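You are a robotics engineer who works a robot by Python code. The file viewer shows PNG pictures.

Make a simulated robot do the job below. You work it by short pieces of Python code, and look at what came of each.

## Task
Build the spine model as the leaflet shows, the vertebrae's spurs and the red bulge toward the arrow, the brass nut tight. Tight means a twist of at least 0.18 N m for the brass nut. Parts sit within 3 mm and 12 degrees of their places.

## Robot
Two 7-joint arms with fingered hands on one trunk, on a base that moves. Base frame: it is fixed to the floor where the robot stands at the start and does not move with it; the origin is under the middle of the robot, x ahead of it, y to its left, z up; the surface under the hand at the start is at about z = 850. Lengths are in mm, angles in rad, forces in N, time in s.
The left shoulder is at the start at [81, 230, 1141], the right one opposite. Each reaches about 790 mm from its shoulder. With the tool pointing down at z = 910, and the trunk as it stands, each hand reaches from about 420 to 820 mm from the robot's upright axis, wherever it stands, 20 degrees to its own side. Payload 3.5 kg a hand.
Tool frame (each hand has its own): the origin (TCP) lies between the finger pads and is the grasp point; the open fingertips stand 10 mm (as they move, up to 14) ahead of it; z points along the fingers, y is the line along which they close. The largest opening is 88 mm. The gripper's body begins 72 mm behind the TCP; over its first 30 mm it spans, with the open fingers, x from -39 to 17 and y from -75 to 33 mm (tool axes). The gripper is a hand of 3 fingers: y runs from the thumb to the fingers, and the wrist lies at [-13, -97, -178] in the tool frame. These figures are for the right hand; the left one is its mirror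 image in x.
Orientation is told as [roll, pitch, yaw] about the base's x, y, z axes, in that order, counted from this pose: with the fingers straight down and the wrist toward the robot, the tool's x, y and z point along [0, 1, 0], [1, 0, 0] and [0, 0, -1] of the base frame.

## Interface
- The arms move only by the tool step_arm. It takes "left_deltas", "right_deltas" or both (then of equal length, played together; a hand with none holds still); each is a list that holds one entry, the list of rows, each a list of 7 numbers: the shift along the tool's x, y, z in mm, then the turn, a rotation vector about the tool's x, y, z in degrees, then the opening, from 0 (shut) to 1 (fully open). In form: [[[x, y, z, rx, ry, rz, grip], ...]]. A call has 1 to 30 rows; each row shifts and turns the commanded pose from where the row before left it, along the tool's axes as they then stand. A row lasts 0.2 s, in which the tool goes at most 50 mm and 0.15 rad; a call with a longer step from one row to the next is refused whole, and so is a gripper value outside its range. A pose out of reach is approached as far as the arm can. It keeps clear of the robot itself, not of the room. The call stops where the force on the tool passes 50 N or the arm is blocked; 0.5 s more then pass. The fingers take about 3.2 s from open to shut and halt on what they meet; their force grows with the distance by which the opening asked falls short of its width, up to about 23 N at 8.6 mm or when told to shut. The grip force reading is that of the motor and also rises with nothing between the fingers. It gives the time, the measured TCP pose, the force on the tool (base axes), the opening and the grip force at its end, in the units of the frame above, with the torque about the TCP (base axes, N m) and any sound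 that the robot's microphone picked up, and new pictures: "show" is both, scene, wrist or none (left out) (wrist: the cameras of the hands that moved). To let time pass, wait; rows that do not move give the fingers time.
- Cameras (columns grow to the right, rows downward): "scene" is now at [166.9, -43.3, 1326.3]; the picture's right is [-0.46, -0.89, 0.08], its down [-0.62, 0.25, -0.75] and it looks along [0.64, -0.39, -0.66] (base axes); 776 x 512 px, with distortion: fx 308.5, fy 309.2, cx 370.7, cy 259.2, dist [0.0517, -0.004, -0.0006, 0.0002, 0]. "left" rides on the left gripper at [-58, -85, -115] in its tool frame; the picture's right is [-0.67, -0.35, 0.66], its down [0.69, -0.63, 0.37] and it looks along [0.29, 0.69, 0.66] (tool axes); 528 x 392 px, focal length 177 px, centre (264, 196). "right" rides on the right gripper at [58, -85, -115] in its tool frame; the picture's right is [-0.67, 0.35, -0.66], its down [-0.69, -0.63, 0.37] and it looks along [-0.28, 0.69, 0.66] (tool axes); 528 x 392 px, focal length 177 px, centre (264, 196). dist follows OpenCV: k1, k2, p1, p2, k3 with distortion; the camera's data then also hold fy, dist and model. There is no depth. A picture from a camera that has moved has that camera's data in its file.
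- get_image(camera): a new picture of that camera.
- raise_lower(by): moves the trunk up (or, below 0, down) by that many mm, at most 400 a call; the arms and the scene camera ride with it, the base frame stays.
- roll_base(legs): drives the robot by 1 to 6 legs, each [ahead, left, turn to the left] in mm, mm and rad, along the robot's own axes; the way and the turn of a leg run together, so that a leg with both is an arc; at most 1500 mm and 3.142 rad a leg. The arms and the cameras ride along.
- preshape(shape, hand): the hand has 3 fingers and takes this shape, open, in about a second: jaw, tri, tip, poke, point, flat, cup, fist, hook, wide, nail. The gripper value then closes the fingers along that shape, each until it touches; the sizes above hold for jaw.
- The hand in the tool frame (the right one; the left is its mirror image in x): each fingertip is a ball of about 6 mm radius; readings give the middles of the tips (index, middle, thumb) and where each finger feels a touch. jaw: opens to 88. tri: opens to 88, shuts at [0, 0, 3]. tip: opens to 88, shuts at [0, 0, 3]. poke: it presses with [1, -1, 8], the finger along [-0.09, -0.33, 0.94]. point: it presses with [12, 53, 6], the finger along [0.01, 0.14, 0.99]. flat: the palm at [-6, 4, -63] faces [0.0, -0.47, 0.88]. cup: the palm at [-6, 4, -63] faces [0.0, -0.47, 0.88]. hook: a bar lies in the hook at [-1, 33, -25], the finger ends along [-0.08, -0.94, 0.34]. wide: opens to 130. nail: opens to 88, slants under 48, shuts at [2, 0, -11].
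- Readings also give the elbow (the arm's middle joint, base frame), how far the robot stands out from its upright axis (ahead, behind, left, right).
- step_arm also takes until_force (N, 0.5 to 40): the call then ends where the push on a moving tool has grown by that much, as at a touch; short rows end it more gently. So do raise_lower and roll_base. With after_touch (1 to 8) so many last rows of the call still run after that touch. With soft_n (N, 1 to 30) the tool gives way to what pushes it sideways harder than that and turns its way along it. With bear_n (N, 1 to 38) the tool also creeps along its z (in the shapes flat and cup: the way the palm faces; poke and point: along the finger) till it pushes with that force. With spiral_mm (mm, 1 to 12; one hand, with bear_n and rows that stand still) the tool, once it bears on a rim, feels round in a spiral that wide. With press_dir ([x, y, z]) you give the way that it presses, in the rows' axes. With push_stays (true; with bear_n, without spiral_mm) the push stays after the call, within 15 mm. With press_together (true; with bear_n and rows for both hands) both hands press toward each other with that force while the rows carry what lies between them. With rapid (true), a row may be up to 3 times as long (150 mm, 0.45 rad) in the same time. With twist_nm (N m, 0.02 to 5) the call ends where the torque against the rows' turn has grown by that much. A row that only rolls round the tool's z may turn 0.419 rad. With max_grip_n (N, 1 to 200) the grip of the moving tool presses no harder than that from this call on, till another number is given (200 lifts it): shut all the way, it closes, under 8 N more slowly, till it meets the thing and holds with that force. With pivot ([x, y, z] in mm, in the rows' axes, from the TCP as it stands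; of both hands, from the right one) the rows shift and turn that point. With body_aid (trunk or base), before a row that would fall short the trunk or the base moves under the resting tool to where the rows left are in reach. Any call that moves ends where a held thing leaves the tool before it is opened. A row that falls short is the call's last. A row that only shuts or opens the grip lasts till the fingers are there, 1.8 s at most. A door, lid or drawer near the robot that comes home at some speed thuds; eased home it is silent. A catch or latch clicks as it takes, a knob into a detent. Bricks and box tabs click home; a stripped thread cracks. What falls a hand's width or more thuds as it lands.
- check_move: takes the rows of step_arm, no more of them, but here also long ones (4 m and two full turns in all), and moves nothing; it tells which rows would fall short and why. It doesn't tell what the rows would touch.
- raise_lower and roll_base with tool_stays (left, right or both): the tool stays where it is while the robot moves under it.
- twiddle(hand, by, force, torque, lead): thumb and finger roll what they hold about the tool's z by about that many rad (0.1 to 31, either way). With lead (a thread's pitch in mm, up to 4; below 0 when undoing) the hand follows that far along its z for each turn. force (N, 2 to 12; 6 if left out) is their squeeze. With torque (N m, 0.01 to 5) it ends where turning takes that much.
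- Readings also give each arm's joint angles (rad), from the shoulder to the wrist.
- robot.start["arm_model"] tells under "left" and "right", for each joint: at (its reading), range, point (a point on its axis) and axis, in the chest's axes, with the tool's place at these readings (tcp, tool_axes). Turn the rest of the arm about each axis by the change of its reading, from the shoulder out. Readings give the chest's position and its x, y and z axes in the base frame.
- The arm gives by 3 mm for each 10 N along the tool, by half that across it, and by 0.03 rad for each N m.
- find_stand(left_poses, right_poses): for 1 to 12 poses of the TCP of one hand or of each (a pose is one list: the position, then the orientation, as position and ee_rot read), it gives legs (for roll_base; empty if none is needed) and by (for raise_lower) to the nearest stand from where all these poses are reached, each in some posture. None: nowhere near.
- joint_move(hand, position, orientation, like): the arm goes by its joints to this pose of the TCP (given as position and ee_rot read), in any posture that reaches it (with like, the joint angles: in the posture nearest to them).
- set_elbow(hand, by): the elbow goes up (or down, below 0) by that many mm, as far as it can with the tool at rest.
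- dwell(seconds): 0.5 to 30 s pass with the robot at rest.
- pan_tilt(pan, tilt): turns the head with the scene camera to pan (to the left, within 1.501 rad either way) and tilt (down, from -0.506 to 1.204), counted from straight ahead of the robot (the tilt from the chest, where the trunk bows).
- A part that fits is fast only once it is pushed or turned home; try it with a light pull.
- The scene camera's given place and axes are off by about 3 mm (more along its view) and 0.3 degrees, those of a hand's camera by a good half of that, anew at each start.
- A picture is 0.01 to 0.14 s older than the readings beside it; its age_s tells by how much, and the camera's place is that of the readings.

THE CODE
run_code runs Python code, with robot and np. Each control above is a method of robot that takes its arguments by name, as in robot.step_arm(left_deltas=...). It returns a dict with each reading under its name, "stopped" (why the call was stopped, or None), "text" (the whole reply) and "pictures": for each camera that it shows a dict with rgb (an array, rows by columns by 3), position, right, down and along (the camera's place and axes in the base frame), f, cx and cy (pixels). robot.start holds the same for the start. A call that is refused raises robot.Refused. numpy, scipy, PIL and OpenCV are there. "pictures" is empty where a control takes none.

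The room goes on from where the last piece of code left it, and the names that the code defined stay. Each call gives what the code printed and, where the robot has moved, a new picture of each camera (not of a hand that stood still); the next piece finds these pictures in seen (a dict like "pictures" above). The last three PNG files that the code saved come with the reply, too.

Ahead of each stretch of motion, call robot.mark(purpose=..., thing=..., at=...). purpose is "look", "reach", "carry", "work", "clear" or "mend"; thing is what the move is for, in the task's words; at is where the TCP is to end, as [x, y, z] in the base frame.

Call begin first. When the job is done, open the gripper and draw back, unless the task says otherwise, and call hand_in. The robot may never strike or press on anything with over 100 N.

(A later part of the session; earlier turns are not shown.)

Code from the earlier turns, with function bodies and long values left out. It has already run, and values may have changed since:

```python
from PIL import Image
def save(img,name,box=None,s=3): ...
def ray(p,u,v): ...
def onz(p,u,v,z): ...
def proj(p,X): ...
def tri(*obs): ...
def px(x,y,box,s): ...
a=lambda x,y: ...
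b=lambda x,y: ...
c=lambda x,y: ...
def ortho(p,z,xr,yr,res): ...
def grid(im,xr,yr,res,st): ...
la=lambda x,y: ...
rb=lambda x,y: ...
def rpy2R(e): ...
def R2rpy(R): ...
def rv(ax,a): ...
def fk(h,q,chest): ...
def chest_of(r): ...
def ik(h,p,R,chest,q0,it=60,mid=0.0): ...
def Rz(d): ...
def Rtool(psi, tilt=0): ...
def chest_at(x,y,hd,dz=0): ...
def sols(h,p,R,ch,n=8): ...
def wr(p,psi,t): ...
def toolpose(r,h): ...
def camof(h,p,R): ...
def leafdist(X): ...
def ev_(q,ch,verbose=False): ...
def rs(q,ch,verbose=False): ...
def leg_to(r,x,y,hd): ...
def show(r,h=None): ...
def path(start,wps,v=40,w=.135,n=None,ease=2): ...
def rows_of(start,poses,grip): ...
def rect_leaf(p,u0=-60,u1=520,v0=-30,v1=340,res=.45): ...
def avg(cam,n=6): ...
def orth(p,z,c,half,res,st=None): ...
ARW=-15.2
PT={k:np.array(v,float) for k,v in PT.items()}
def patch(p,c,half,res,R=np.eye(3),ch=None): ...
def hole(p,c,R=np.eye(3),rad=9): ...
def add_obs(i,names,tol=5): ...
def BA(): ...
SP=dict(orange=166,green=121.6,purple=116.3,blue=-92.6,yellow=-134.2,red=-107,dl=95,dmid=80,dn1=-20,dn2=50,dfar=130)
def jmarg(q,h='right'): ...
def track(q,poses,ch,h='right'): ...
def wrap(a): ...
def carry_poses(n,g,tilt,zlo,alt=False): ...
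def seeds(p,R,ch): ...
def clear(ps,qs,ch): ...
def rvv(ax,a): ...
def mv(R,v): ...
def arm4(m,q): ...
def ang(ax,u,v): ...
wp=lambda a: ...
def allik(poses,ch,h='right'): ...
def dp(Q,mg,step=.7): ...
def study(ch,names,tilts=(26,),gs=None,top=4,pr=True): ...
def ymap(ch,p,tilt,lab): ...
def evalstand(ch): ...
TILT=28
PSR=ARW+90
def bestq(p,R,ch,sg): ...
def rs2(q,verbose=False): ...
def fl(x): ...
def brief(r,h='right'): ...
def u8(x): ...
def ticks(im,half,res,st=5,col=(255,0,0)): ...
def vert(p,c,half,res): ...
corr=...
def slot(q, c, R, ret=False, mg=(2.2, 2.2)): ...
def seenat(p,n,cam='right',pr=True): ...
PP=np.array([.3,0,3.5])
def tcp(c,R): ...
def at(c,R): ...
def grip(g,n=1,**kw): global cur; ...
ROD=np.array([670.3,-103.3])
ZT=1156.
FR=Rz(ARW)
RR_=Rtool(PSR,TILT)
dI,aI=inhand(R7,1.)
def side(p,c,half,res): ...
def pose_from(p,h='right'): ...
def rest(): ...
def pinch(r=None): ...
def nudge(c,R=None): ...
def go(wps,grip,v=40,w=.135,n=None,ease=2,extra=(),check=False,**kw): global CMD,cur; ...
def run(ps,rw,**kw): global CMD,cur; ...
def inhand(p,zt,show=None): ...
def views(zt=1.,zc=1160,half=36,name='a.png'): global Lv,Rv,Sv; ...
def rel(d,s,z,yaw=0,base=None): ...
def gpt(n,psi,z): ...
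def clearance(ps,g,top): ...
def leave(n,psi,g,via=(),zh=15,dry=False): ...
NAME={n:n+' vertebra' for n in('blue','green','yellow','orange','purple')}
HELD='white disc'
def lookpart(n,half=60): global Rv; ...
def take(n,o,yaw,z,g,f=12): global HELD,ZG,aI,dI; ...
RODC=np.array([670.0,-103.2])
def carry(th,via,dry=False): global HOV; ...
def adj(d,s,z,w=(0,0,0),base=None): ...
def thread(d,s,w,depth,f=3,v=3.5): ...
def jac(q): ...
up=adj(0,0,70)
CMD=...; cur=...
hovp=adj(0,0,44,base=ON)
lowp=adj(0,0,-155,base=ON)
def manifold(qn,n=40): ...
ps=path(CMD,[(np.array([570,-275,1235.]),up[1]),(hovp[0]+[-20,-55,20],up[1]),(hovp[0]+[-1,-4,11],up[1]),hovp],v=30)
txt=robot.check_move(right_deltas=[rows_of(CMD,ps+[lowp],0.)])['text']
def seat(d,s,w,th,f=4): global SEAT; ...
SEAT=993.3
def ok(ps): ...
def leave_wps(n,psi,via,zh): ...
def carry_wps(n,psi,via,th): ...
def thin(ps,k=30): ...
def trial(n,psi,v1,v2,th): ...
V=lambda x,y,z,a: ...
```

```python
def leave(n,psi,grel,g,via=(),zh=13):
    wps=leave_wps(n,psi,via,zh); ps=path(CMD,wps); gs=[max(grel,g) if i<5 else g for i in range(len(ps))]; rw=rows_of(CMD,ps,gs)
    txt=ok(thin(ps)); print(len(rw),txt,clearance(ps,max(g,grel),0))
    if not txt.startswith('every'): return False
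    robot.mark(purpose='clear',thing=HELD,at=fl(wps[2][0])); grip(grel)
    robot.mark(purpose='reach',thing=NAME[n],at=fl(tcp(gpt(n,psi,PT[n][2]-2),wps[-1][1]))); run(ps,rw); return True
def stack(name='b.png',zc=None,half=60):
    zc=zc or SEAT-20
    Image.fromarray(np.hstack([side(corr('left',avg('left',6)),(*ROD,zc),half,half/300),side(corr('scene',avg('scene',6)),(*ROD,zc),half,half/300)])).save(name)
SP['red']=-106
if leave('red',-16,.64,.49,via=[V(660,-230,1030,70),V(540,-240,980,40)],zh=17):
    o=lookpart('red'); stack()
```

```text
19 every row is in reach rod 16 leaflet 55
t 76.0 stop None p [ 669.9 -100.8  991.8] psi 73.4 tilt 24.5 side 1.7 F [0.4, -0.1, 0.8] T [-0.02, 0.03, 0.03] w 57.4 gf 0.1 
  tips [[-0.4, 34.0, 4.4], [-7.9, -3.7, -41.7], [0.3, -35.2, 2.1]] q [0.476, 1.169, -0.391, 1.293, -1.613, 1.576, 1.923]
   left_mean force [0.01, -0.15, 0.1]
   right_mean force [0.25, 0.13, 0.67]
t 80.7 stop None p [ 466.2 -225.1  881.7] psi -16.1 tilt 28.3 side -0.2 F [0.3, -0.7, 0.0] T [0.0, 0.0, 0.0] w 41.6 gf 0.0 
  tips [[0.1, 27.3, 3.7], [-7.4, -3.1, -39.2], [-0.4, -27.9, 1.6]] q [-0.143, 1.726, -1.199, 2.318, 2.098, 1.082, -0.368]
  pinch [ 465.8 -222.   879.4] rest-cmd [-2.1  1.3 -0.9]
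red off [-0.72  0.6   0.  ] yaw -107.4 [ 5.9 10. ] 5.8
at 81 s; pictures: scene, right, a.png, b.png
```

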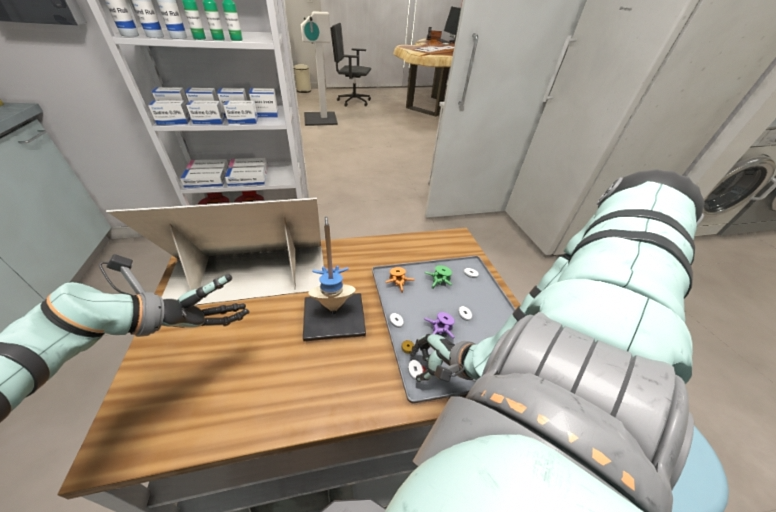

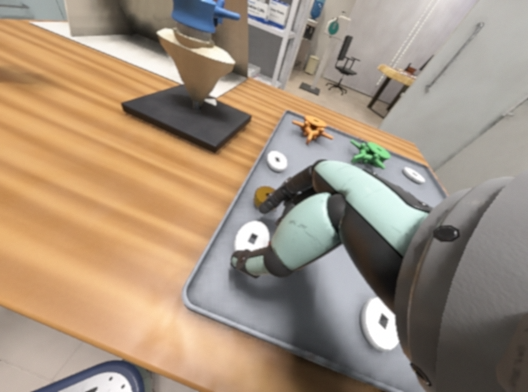

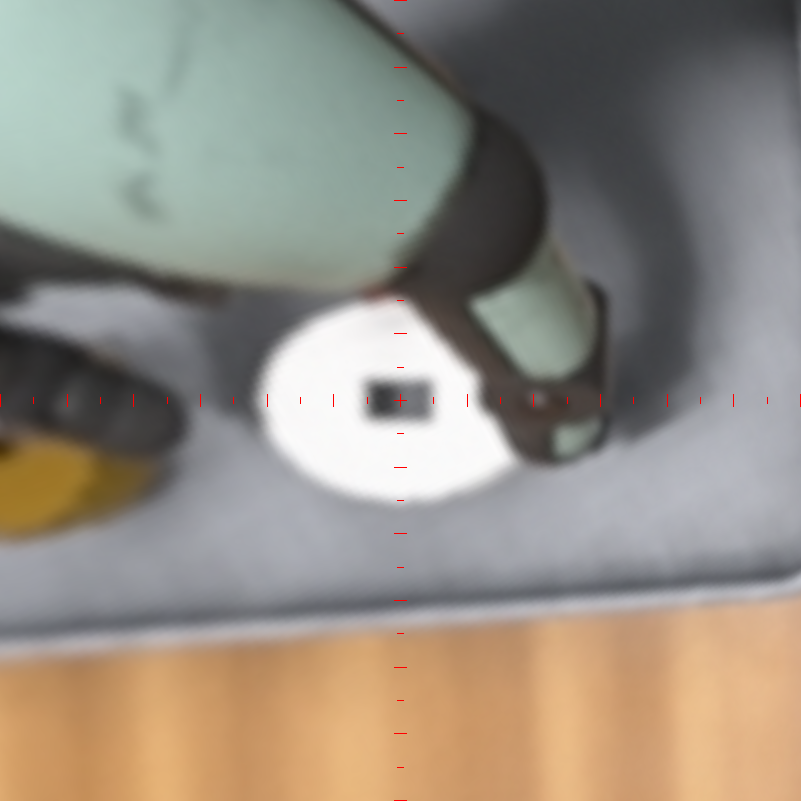

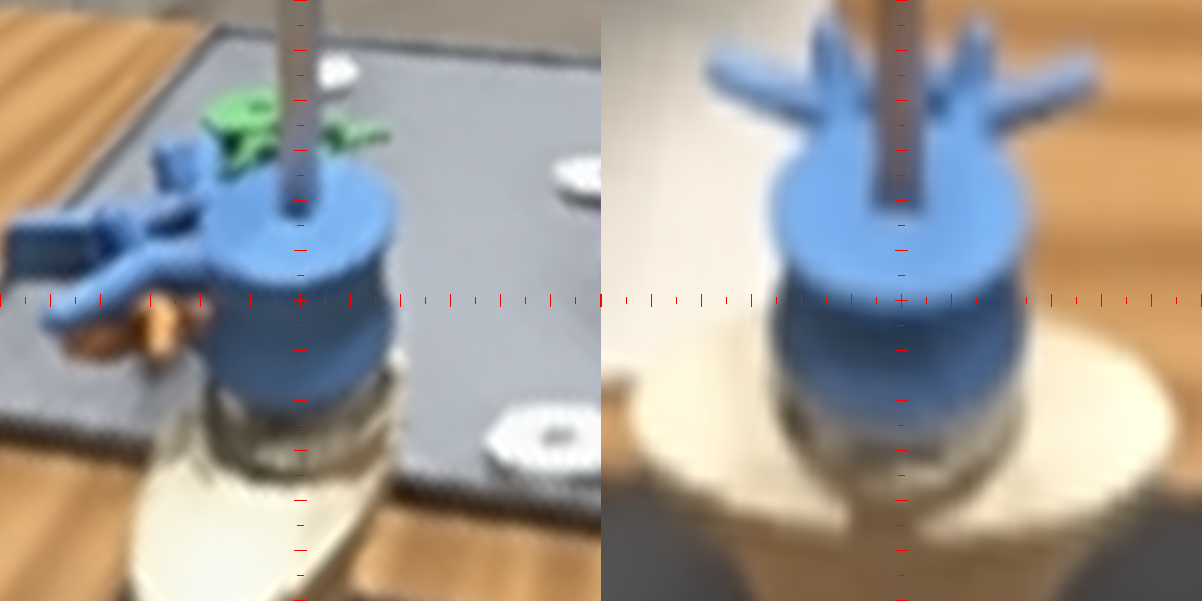

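```python
def takedisc(n,o,yaw,g,f=10):
    global HELD,dI,aI,ZG
    PT[n]=PT[n]+o; SP[n]=yaw; Rg=Rtool(yaw+90,TILT); c_=gpt(n,yaw+90,0); z1=pinch()[2]
    ps=path(CMD,[nudge([c_[0],c_[1],z1-6],Rg),nudge([c_[0],c_[1],864.5],Rg)],v=5,ease=0); ps+=path(ps[-1],[nudge([c_[0],c_[1],859],Rg)],v=1.2,ease=0)
    run(ps,rows_of(CMD,ps,g),until_force=2)
    if pinch()[2]>864: print('stopped high'); return
    grip(0.,max_grip_n=f); HELD=NAME[n]; ZG=1.
    dI,aI=inhand(avg('right',4),ZG,'a.png')
takedisc('red',o,-107,.49)
```

```text
t 83.0 stop stopped in row 9 (right hand): the force on the tool changed by as much as was asked; the commanded pose now lies on the row's line, as far along as the tool got p [ 467.5 -225.4  864.7] psi -16.6 tilt 28.1 side -0.2 F [0.4, 0.4, -0.9] T [0.01, -0.01, 0.01] w 42.2 gf 0.1 
  tips [[0.1, 27.3, 3.7], [-7.4, -3.1, -39.2], [-0.4, -27.9, 1.6]] q [-0.138, 1.663, -1.203, 2.26, 2.101, 1.075, -0.377]
   stopped in row 9 (right hand) the force on the tool changed by as much as was asked; the commanded pose now lies on the row's line, as far along as the tool got
  pinch [ 467.6 -223.2  862.5] rest-cmd [-1.7  0.8 -0. ]
t 84.7 stop None p [ 467.6 -225.5  864.6] psi -16.6 tilt 28.1 side -0.2 F [0.1, -0.1, 1.9] T [-0.02, 0.0, 0.0] w 35.5 gf 10.1 
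  tips [[0.4, 23.1, 3.0], [-8.5, -3.0, -48.9], [0.3, -25.0, 2.6]] q [-0.138, 1.663, -1.203, 2.258, 2.103, 1.072, -0.375]
   left_mean force [-0.12, 0.33, 0.11]
   right_mean force [-0.03, 0.0, 0.41]
   right_touch [[-0.9, 21.3, 2.9], None, [-0.8, -21.2, 1.8]]
in hand [ 3.18 -0.1   1.  ] yaw -1.4 [ 5.9 10. ] 5.4
at 85 s; pictures: scene, right, a.png
```

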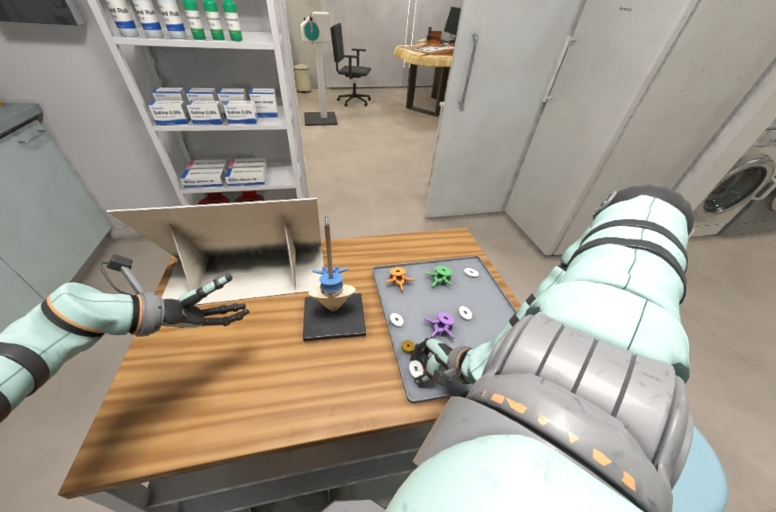

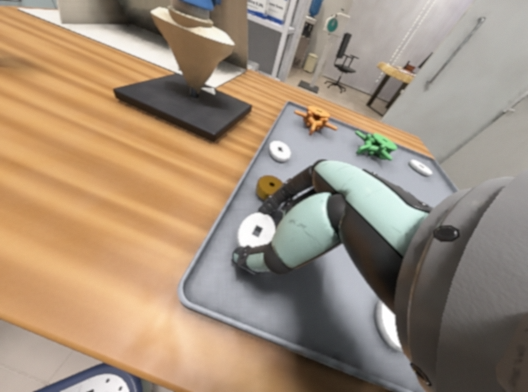

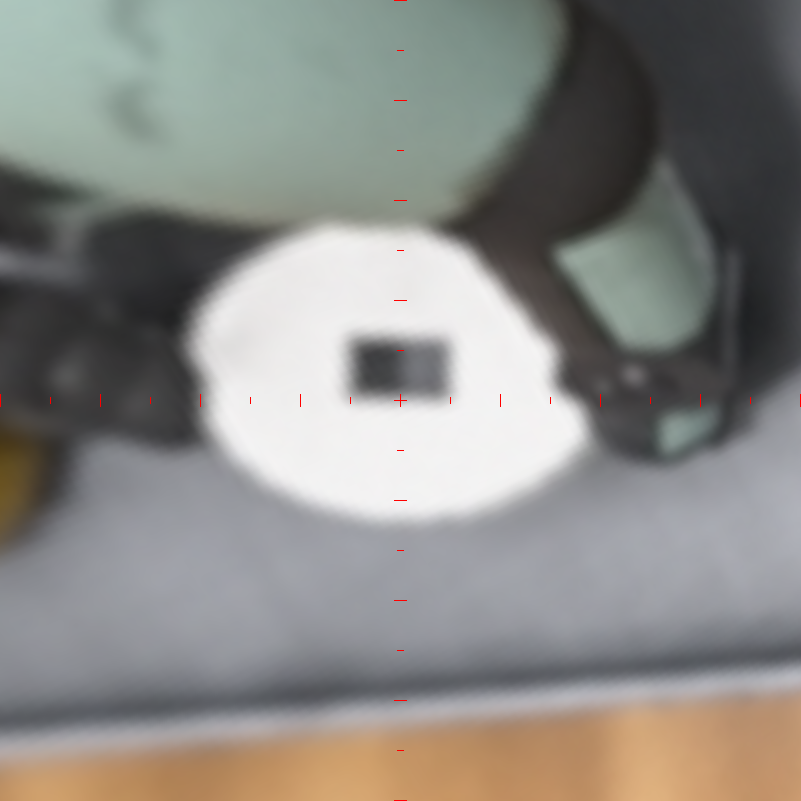

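```python
RODC=np.array([670.5,-103.2])
def carry(th,via,dry=False,sag=0):
    global HOV
    Rr_=Rtool(PSR-aI,TILT-sag); hov=np.array([*RODC,ZT+7+th-ZG])-Rz(ARW-aI)@[dI[0],dI[1],0]; HOV=hov
    c0=CMD[0]+CMD[1]@PP
    wps=[at(c0+[0,0,50],CMD[1])]+list(via)+[at(hov+[-30,-45,18],Rr_),at(hov+[-2,-3,10],Rr_),at(hov,Rr_)]
    ps,rw=go(wps,0.,check=True); low=at([hov[0],hov[1],SEAT+th-ZG-4],Rr_); txt=ok(thin(ps,29)+[low])
    print(len(rw),txt,clearance(ps,.55,0))
    if dry or not txt.startswith('every'): return
    robot.mark(purpose='carry',thing=HELD,at=fl(tcp([hov[0],hov[1],SEAT+th-ZG],Rr_))); run(ps,rw)
    views(ZG,zc=1156+th/2); inhand(Rv,ZG); print('slide:',ok([low]))
carry(8.6,[V(530,-220,985,40),V(600,-185,1090,68)])
```

```text
19 every row is in reach rod 22 leaflet 136
t 89.7 stop None p [ 667.9 -102.6 1172.3] psi 76.2 tilt 28.2 side -0.1 F [-0.5, 0.3, -0.5] T [0.0, -0.02, 0.02] w 36.4 gf 9.8 
  tips [[0.4, 23.1, 3.0], [-8.1, -1.7, -49.1], [-0.2, -25.0, 2.1]] q [0.841, 1.414, -0.532, 1.309, -1.506, 1.902, 1.99]
   right_touch [[-1.2, 21.1, 2.6], None, [-0.9, -21.5, 2.3]]
  pinch [ 666.2 -102.3 1169.5] rest-cmd [-1.3  0.  -1.1]
in hand [3.22 2.73 1.  ] yaw 89.6 [-5.4 -5.7] 15.4
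slide: every row is in reach
at 90 s; pictures: scene, right, a.png
```

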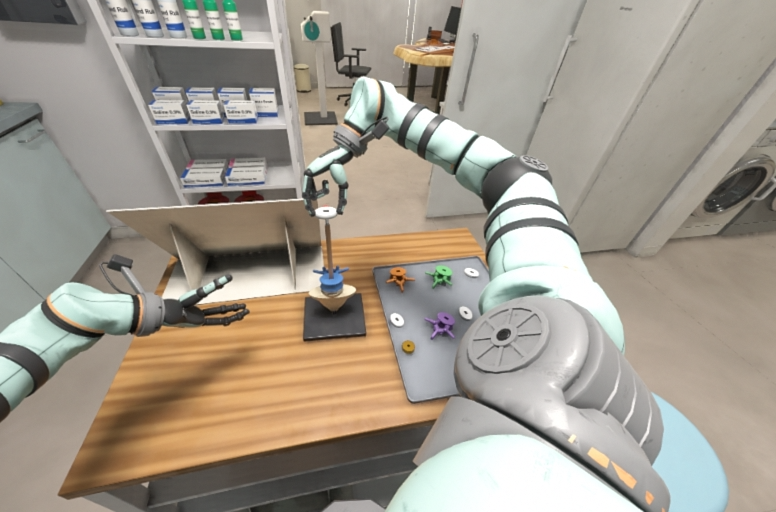

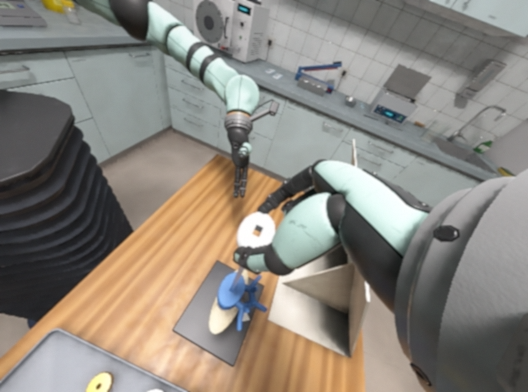

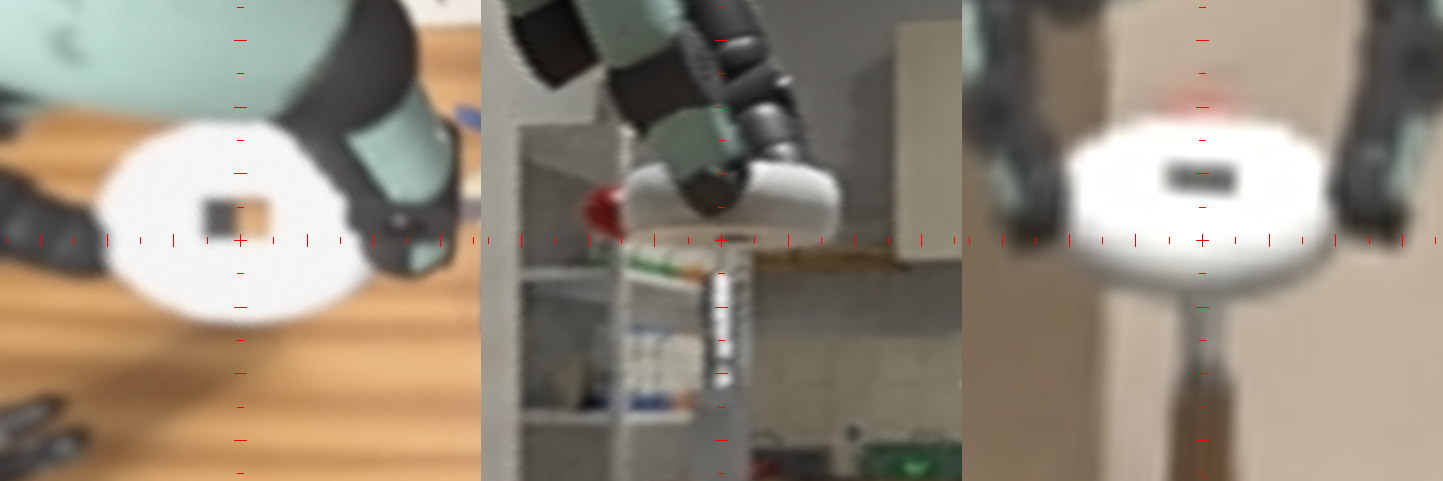

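```python
seat(1.4,-.45,(0,0,-.5),8.6)
```

```text
t 98.4 stop stopped in row 22 (right hand): the force on the tool changed by as much as was asked; the commanded pose now lies on the row's line, as far along as the tool got p [ 670.2 -103.  1002.9] psi 75.9 tilt 28.2 side -0.1 F [0.2, -0.2, 0.6] T [-0.03, 0.02, -0.05] w 35.5 gf 9.8 
  tips [[1.4, 24.0, 3.1], [-8.1, -1.7, -49.1], [1.1, -23.6, 2.6]] q [0.611, 1.229, -0.588, 1.215, -1.491, 1.634, 1.859]
   right_touch [[0.0, 21.5, 2.9], None, [-0.2, -20.9, 1.5]]
   stopped in row 22 (right hand) the force on the tool changed by as much as was asked; the commanded pose now lies on the row's line, as far along as the tool got
  pinch [ 668.2 -103.1 1001. ] rest-cmd [-0.6  1.1 -0. ]
rows 22 underside at 993.4, seat expected 993.3 cmd [ 668.9 -104.2 1000.9]
at 98 s; pictures: scene, right, a.png
```

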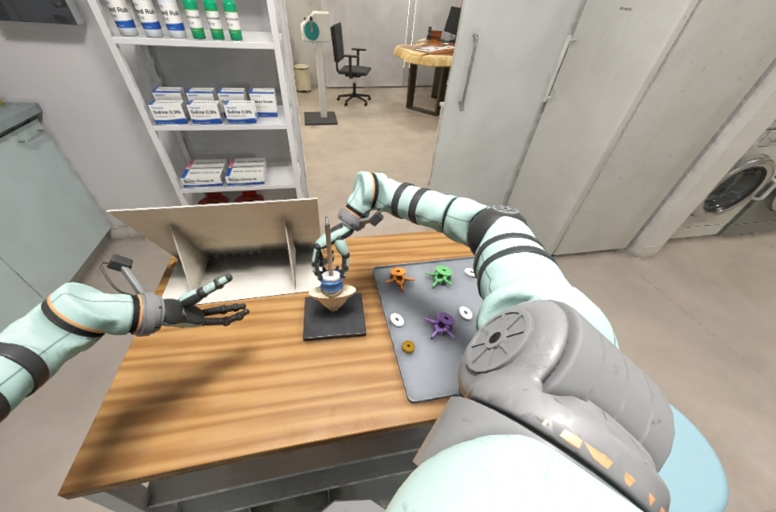

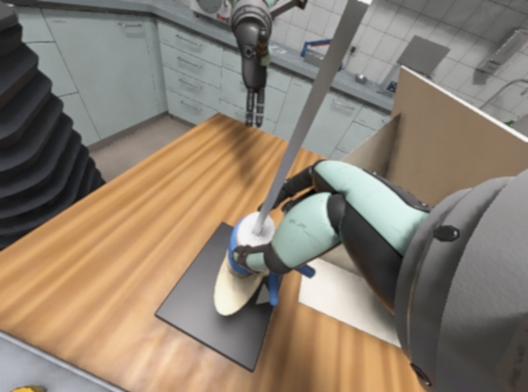

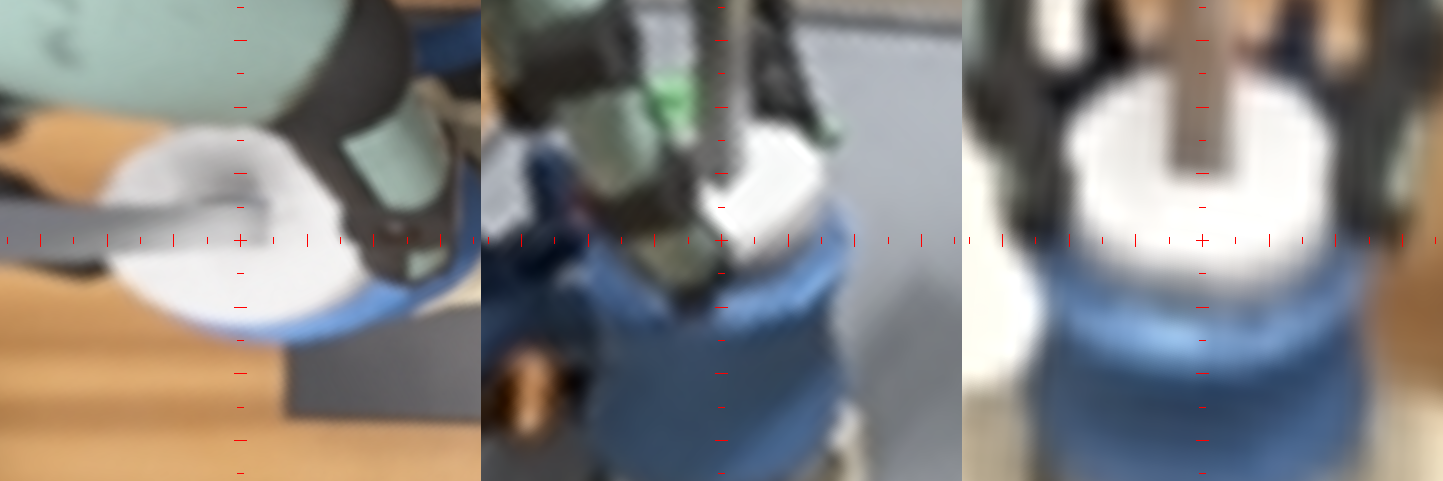

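```python
SEAT=1002.; SP['green']=119.5
v1=[V(625,-215,1045,85),V(570,-290,1020,125),V(595,-390,985,170)]
v2=[V(600,-390,1010,170),V(560,-290,1100,125),V(595,-200,1175,88)]
trial('green',209.5,v1,v2,25.6)
ch=chest_of(cur); print(bestq(*at(gpt('green',209.5,877),Rtool(209.5,TILT)),ch,1))
```

```text
green 8 19 every row is in reach rod 19 leaflet 65
(0.63, array([ 0.87,  1.14, -1.6 ,  0.66, -2.22,  1.72, -0.59]), array([ 497., -288., 1189.]))
at 98 s; pictures: scene
```

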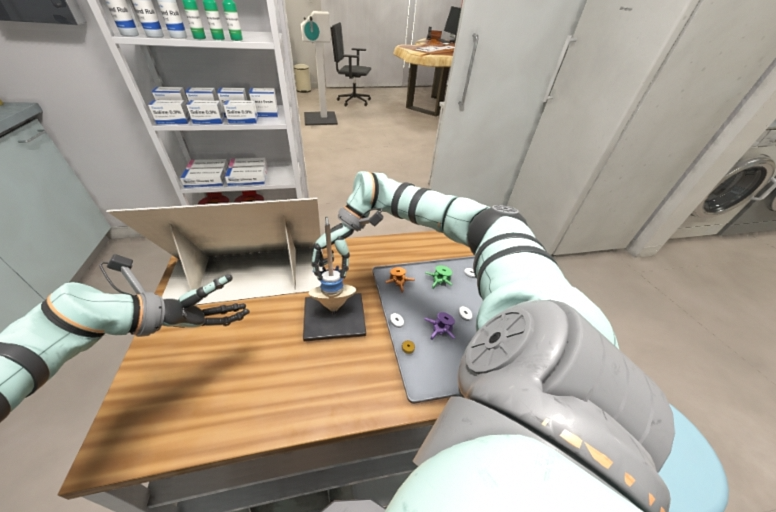

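```python
if leave('green',209.5,.56,.68,via=v1):
    o=lookpart('green'); stack()
```

```text
24 every row is in reach rod 16 leaflet 49
t 99.9 stop None p [ 669.4 -103.6 1002.8] psi 75.9 tilt 28.2 side -0.1 F [0.5, 0.4, 0.3] T [0.04, -0.02, -0.03] w 50.6 gf 0.1 
  tips [[0.6, 30.6, 3.6], [-8.5, -3.5, -40.2], [0.3, -30.6, 3.0]] q [0.607, 1.229, -0.588, 1.218, -1.489, 1.63, 1.861]
   left_mean force [-0.12, 0.01, -0.16]
   right_mean force [0.11, 0.01, -0.01]
t 105.3 stop None p [ 697.1 -441.   894.5] psi -150.4 tilt 27.9 side -0.3 F [0.3, -0.3, -0.8] T [0.05, 0.0, 0.01] w 60.4 gf 0.1 
  tips [[1.5, 35.1, 4.0], [-8.5, -3.5, -40.2], [0.1, -36.0, 2.7]] q [0.785, 1.23, -1.358, 0.813, -2.438, 1.843, -0.606]
  pinch [ 699.  -441.2  890.9] rest-cmd [-0.8  1.1 -2.6]
green off [ 1.88 -0.25  0.  ] yaw 123.2 [5.4 9.3] 5.2
at 105 s; pictures: scene, right, a.png, b.png
```

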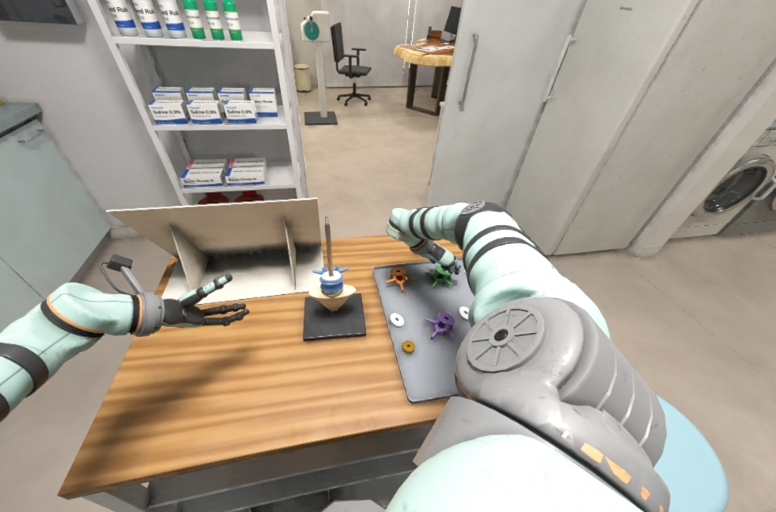

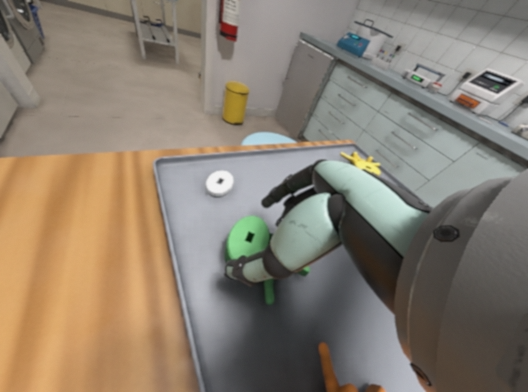

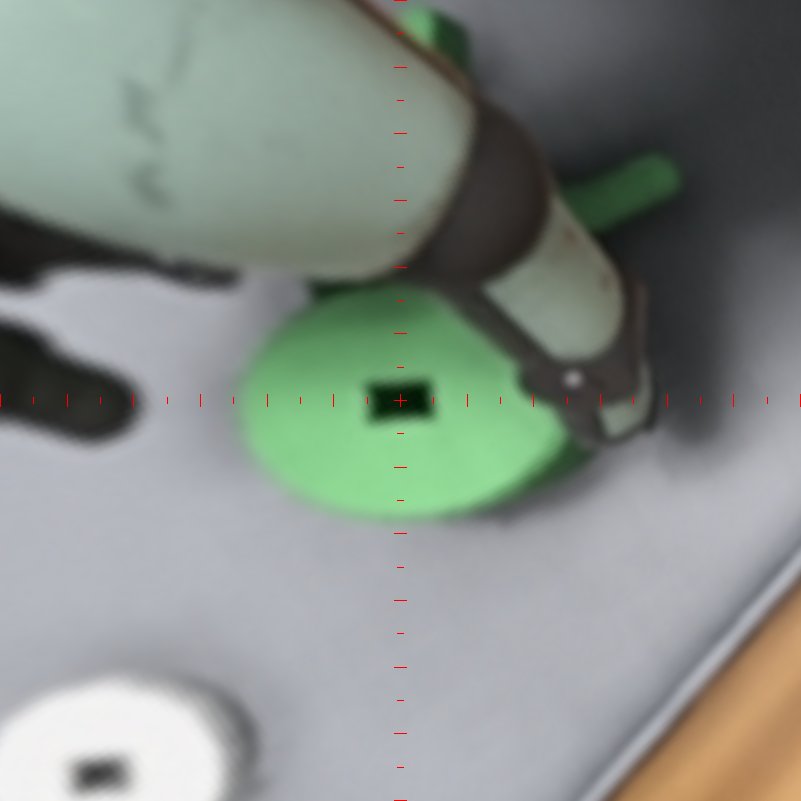

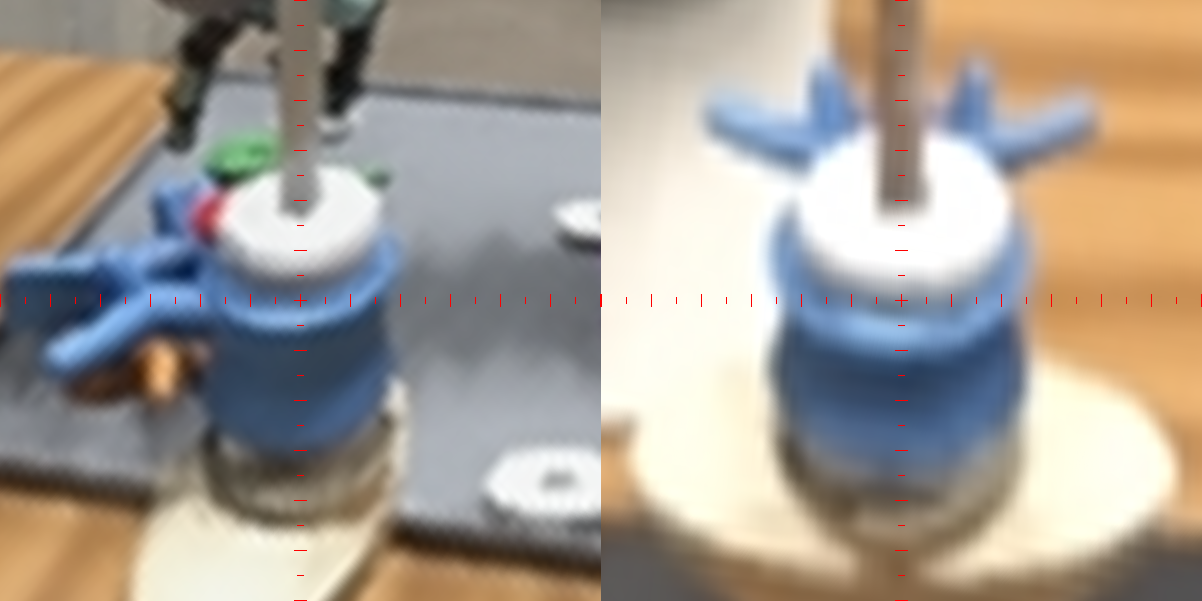

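```python
DO=1.5
take('green',o-[.6,.35,0],122.5,875.3,.68)
```

```text
t 106.2 stop None p [ 700.  -441.5  880. ] psi -147.7 tilt 28.4 side 0.1 F [-0.1, -0.3, -0.4] T [0.03, 0.01, 0.0] w 60.4 gf 0.0 
  tips [[1.5, 35.1, 4.0], [-8.5, -3.5, -40.2], [0.1, -36.0, 2.7]] q [0.763, 1.197, -1.358, 0.789, -2.449, 1.784, -0.593]
  pinch [ 699.2 -442.9  876.3] rest-cmd [-2.4  0.6 -1.6]
t 107.7 stop None p [ 700.  -441.4  880. ] psi -147.7 tilt 28.4 side 0.1 F [0.2, -0.9, 0.3] T [0.0, -0.02, -0.04] w 42.4 gf 12.0 
  tips [[-0.3, 28.2, 3.8], [-8.5, -3.1, -43.8], [-0.3, -27.4, 2.9]] q [0.763, 1.199, -1.358, 0.791, -2.449, 1.784, -0.592]
   left_mean force [0.17, -0.03, -0.09]
   right_mean force [-0.01, -0.2, -0.09]
   right_touch [[-1.4, 24.8, 2.8], None, [-1.6, -24.8, 2.1]]
top above pinch 4.1
in hand [2.56 0.56 4.14] yaw 0.3 [5.7 9.4] 4.1
at 108 s; pictures: scene, right, a.png
```

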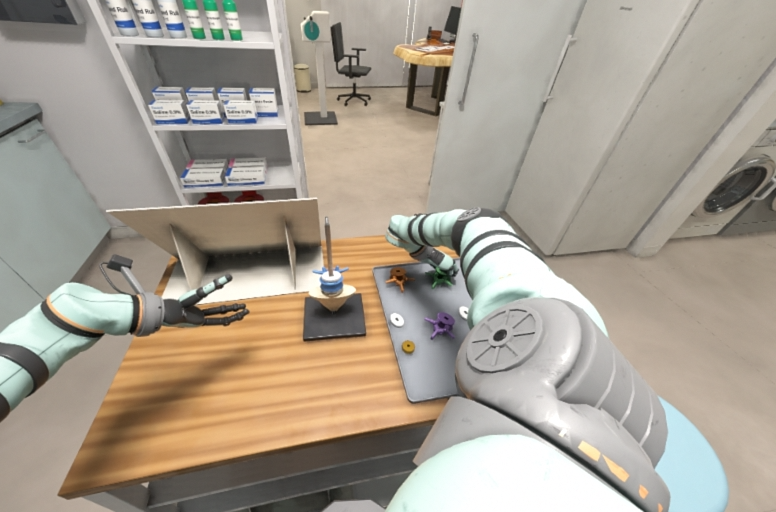

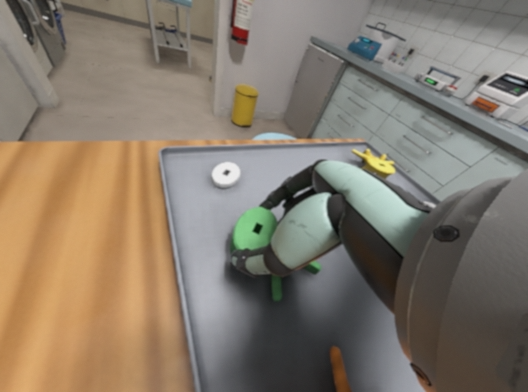

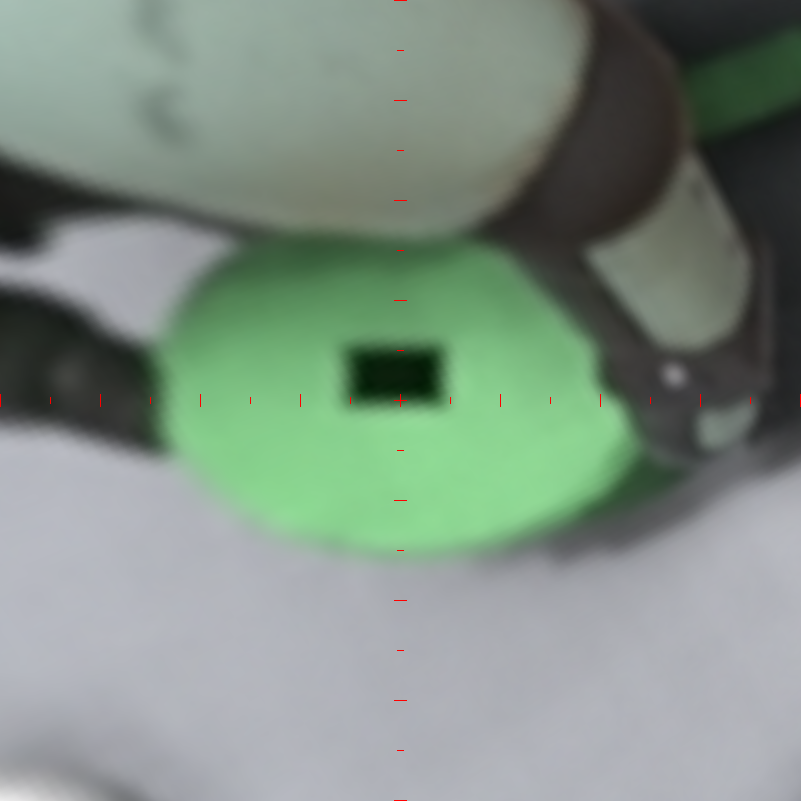

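```python
ZG=3.2; RODC=np.array([671.,-103.3])
carry(26,v2,sag=2)
```

```text
23 every row is in reach rod 36 leaflet 151
t 112.9 stop None p [ 668.8 -103.9 1188.6] psi 74.4 tilt 26.2 side 0.3 F [-0.4, -0.1, -1.1] T [-0.01, -0.01, 0.0] w 41.7 gf 12.5 
  tips [[-0.3, 28.2, 3.8], [-7.6, -2.7, -48.8], [-0.1, -27.0, 2.4]] q [0.942, 1.511, -0.7, 1.351, -1.36, 1.785, 2.03]
   right_touch [[-1.2, 24.3, 4.1], None, [-0.6, -24.3, 1.7]]
  pinch [ 666.4 -101.7 1184.2] rest-cmd [-2.   1.4 -1.6]
in hand [2.82 1.04 3.2 ] yaw -1.4 [5.7 9.6] 3.9
slide: every row is in reach
at 113 s; pictures: scene, right, a.png
```

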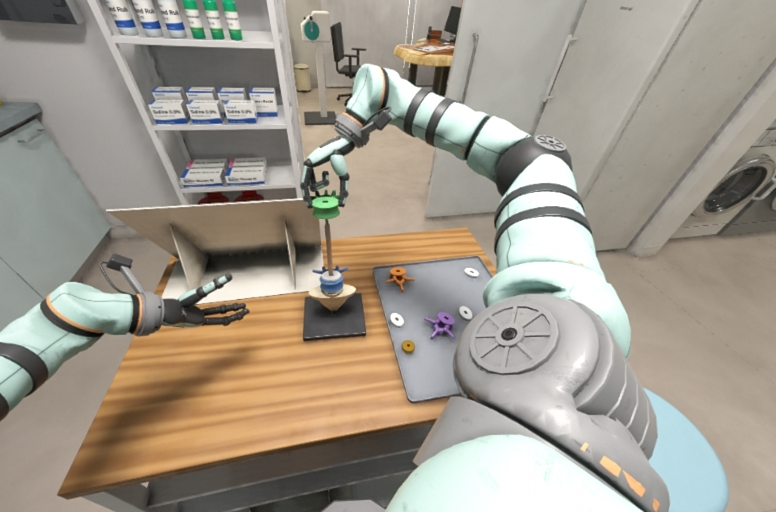

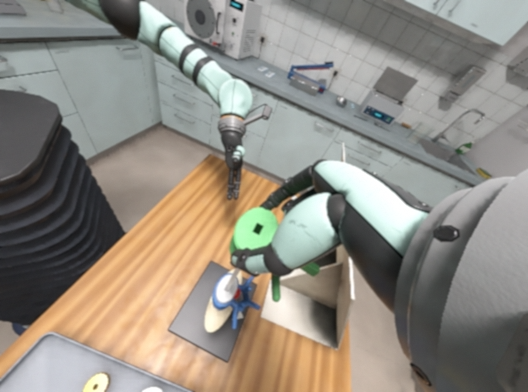

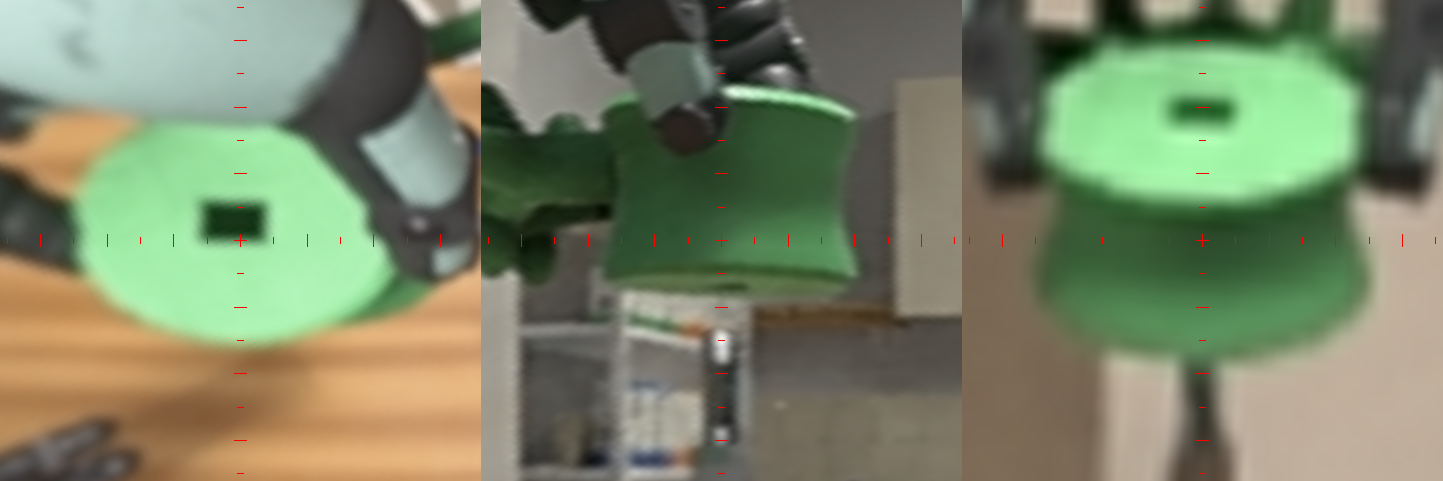

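```python
seat(1.35,.3,(0,-.4,1.2),26)
```

```text
t 121.4 stop stopped in row 22 (right hand): the force on the tool changed by as much as was asked; the commanded pose now lies on the row's line, as far along as the tool got p [ 669.6 -105.1 1026.8] psi 75.8 tilt 25.6 side -0.1 F [-1.3, -0.1, 1.2] T [-0.02, 0.02, 0.0] w 41.8 gf 12.1 
  tips [[-0.3, 28.2, 3.8], [-7.6, -2.7, -48.8], [-0.2, -28.5, 3.0]] q [0.691, 1.353, -0.747, 1.304, -1.323, 1.513, 1.894]
   right_touch [[-1.0, 25.1, 2.7], None, [-1.1, -24.5, 2.3]]
   stopped in row 22 (right hand) the force on the tool changed by as much as was asked; the commanded pose now lies on the row's line, as far along as the tool got
  pinch [ 668.  -103.4 1023.6] rest-cmd [-2.   0.9 -0. ]
rows 22 underside at 1000.8, seat expected 1002.0 cmd [ 670.  -104.3 1023.6]
at 121 s; pictures: scene, right, a.png
```

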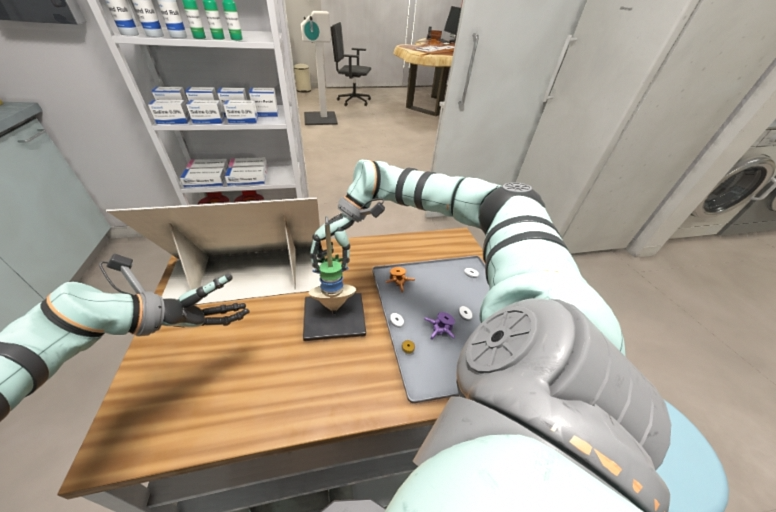

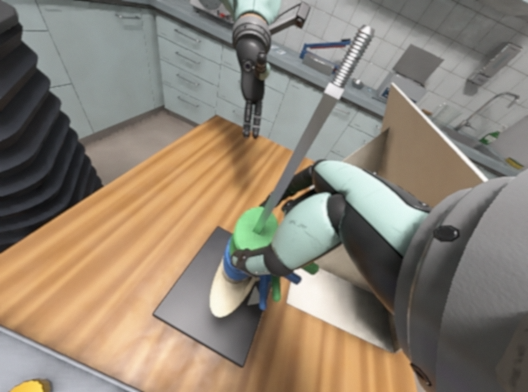

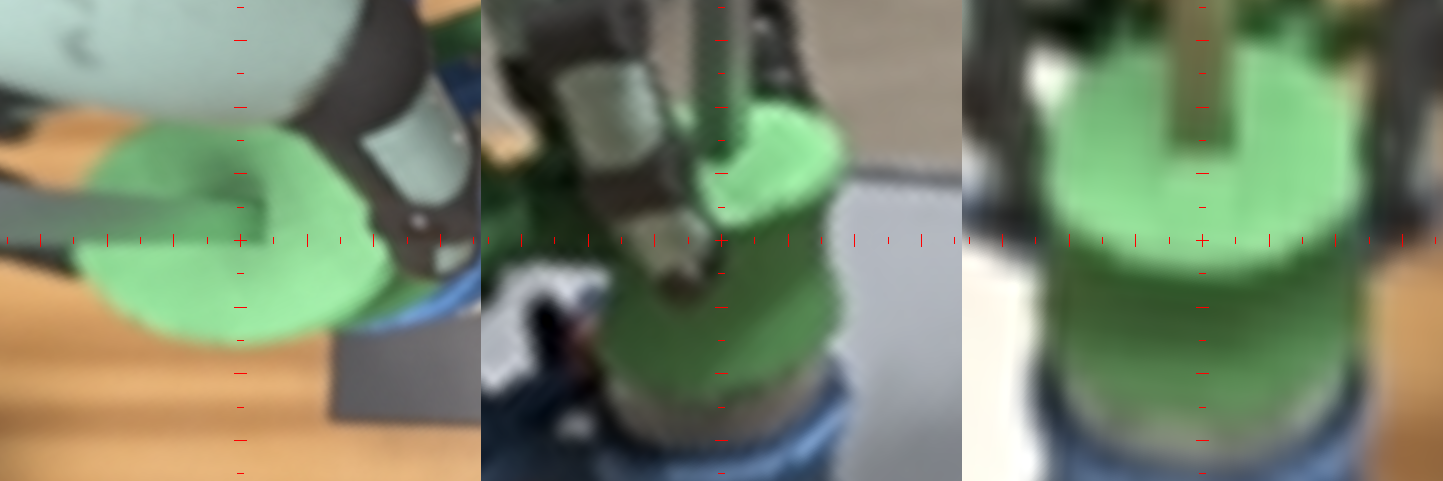

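```python
SEAT=1027.5; SP['dl']=-83.5; DO=1.
v1=[V(660,-235,1050,62)]; v2=[V(590,-220,1030,50)]
trial('dl',6.5,v1,v2,8.6)
if leave('dl',6.5,.62,.53,via=v1,zh=15):
    o=lookpart('dl'); stack()
```

```text
dl 5 14 every row is in reach rod 19 leaflet 68
15 every row is in reach rod 16 leaflet 54
t 122.8 stop None p [ 669.7 -105.  1026.4] psi 75.8 tilt 25.6 side -0.1 F [0.8, 0.7, 0.3] T [-0.03, 0.01, -0.02] w 55.5 gf 0.1 
  tips [[-0.2, 33.3, 4.2], [-7.8, -2.3, -41.3], [0.1, -34.2, 3.2]] q [0.691, 1.353, -0.747, 1.304, -1.323, 1.513, 1.894]
   left_mean force [0.1, 0.3, 0.41]
   right_mean force [-0.3, 0.26, 0.36]
t 126.4 stop None p [ 599.2 -246.2  881.3] psi 6.6 tilt 28.1 side -0.2 F [-1.3, -1.0, -0.9] T [0.04, 0.0, -0.04] w 47.0 gf 0.2 
  tips [[-0.1, 28.8, 4.6], [-7.9, -2.6, -38.6], [-1.3, -30.0, 2.4]] q [-0.3, 1.623, -0.592, 1.775, 1.299, 0.143, 0.756]
  pinch [ 598.6 -242.8  876.5] rest-cmd [-2.3  1.3 -1.7]
dl off [-1.96  0.88  0.  ] yaw -82.6 [5.8 9.8] 5.5
at 126 s; pictures: scene, right, a.png, b.png
```

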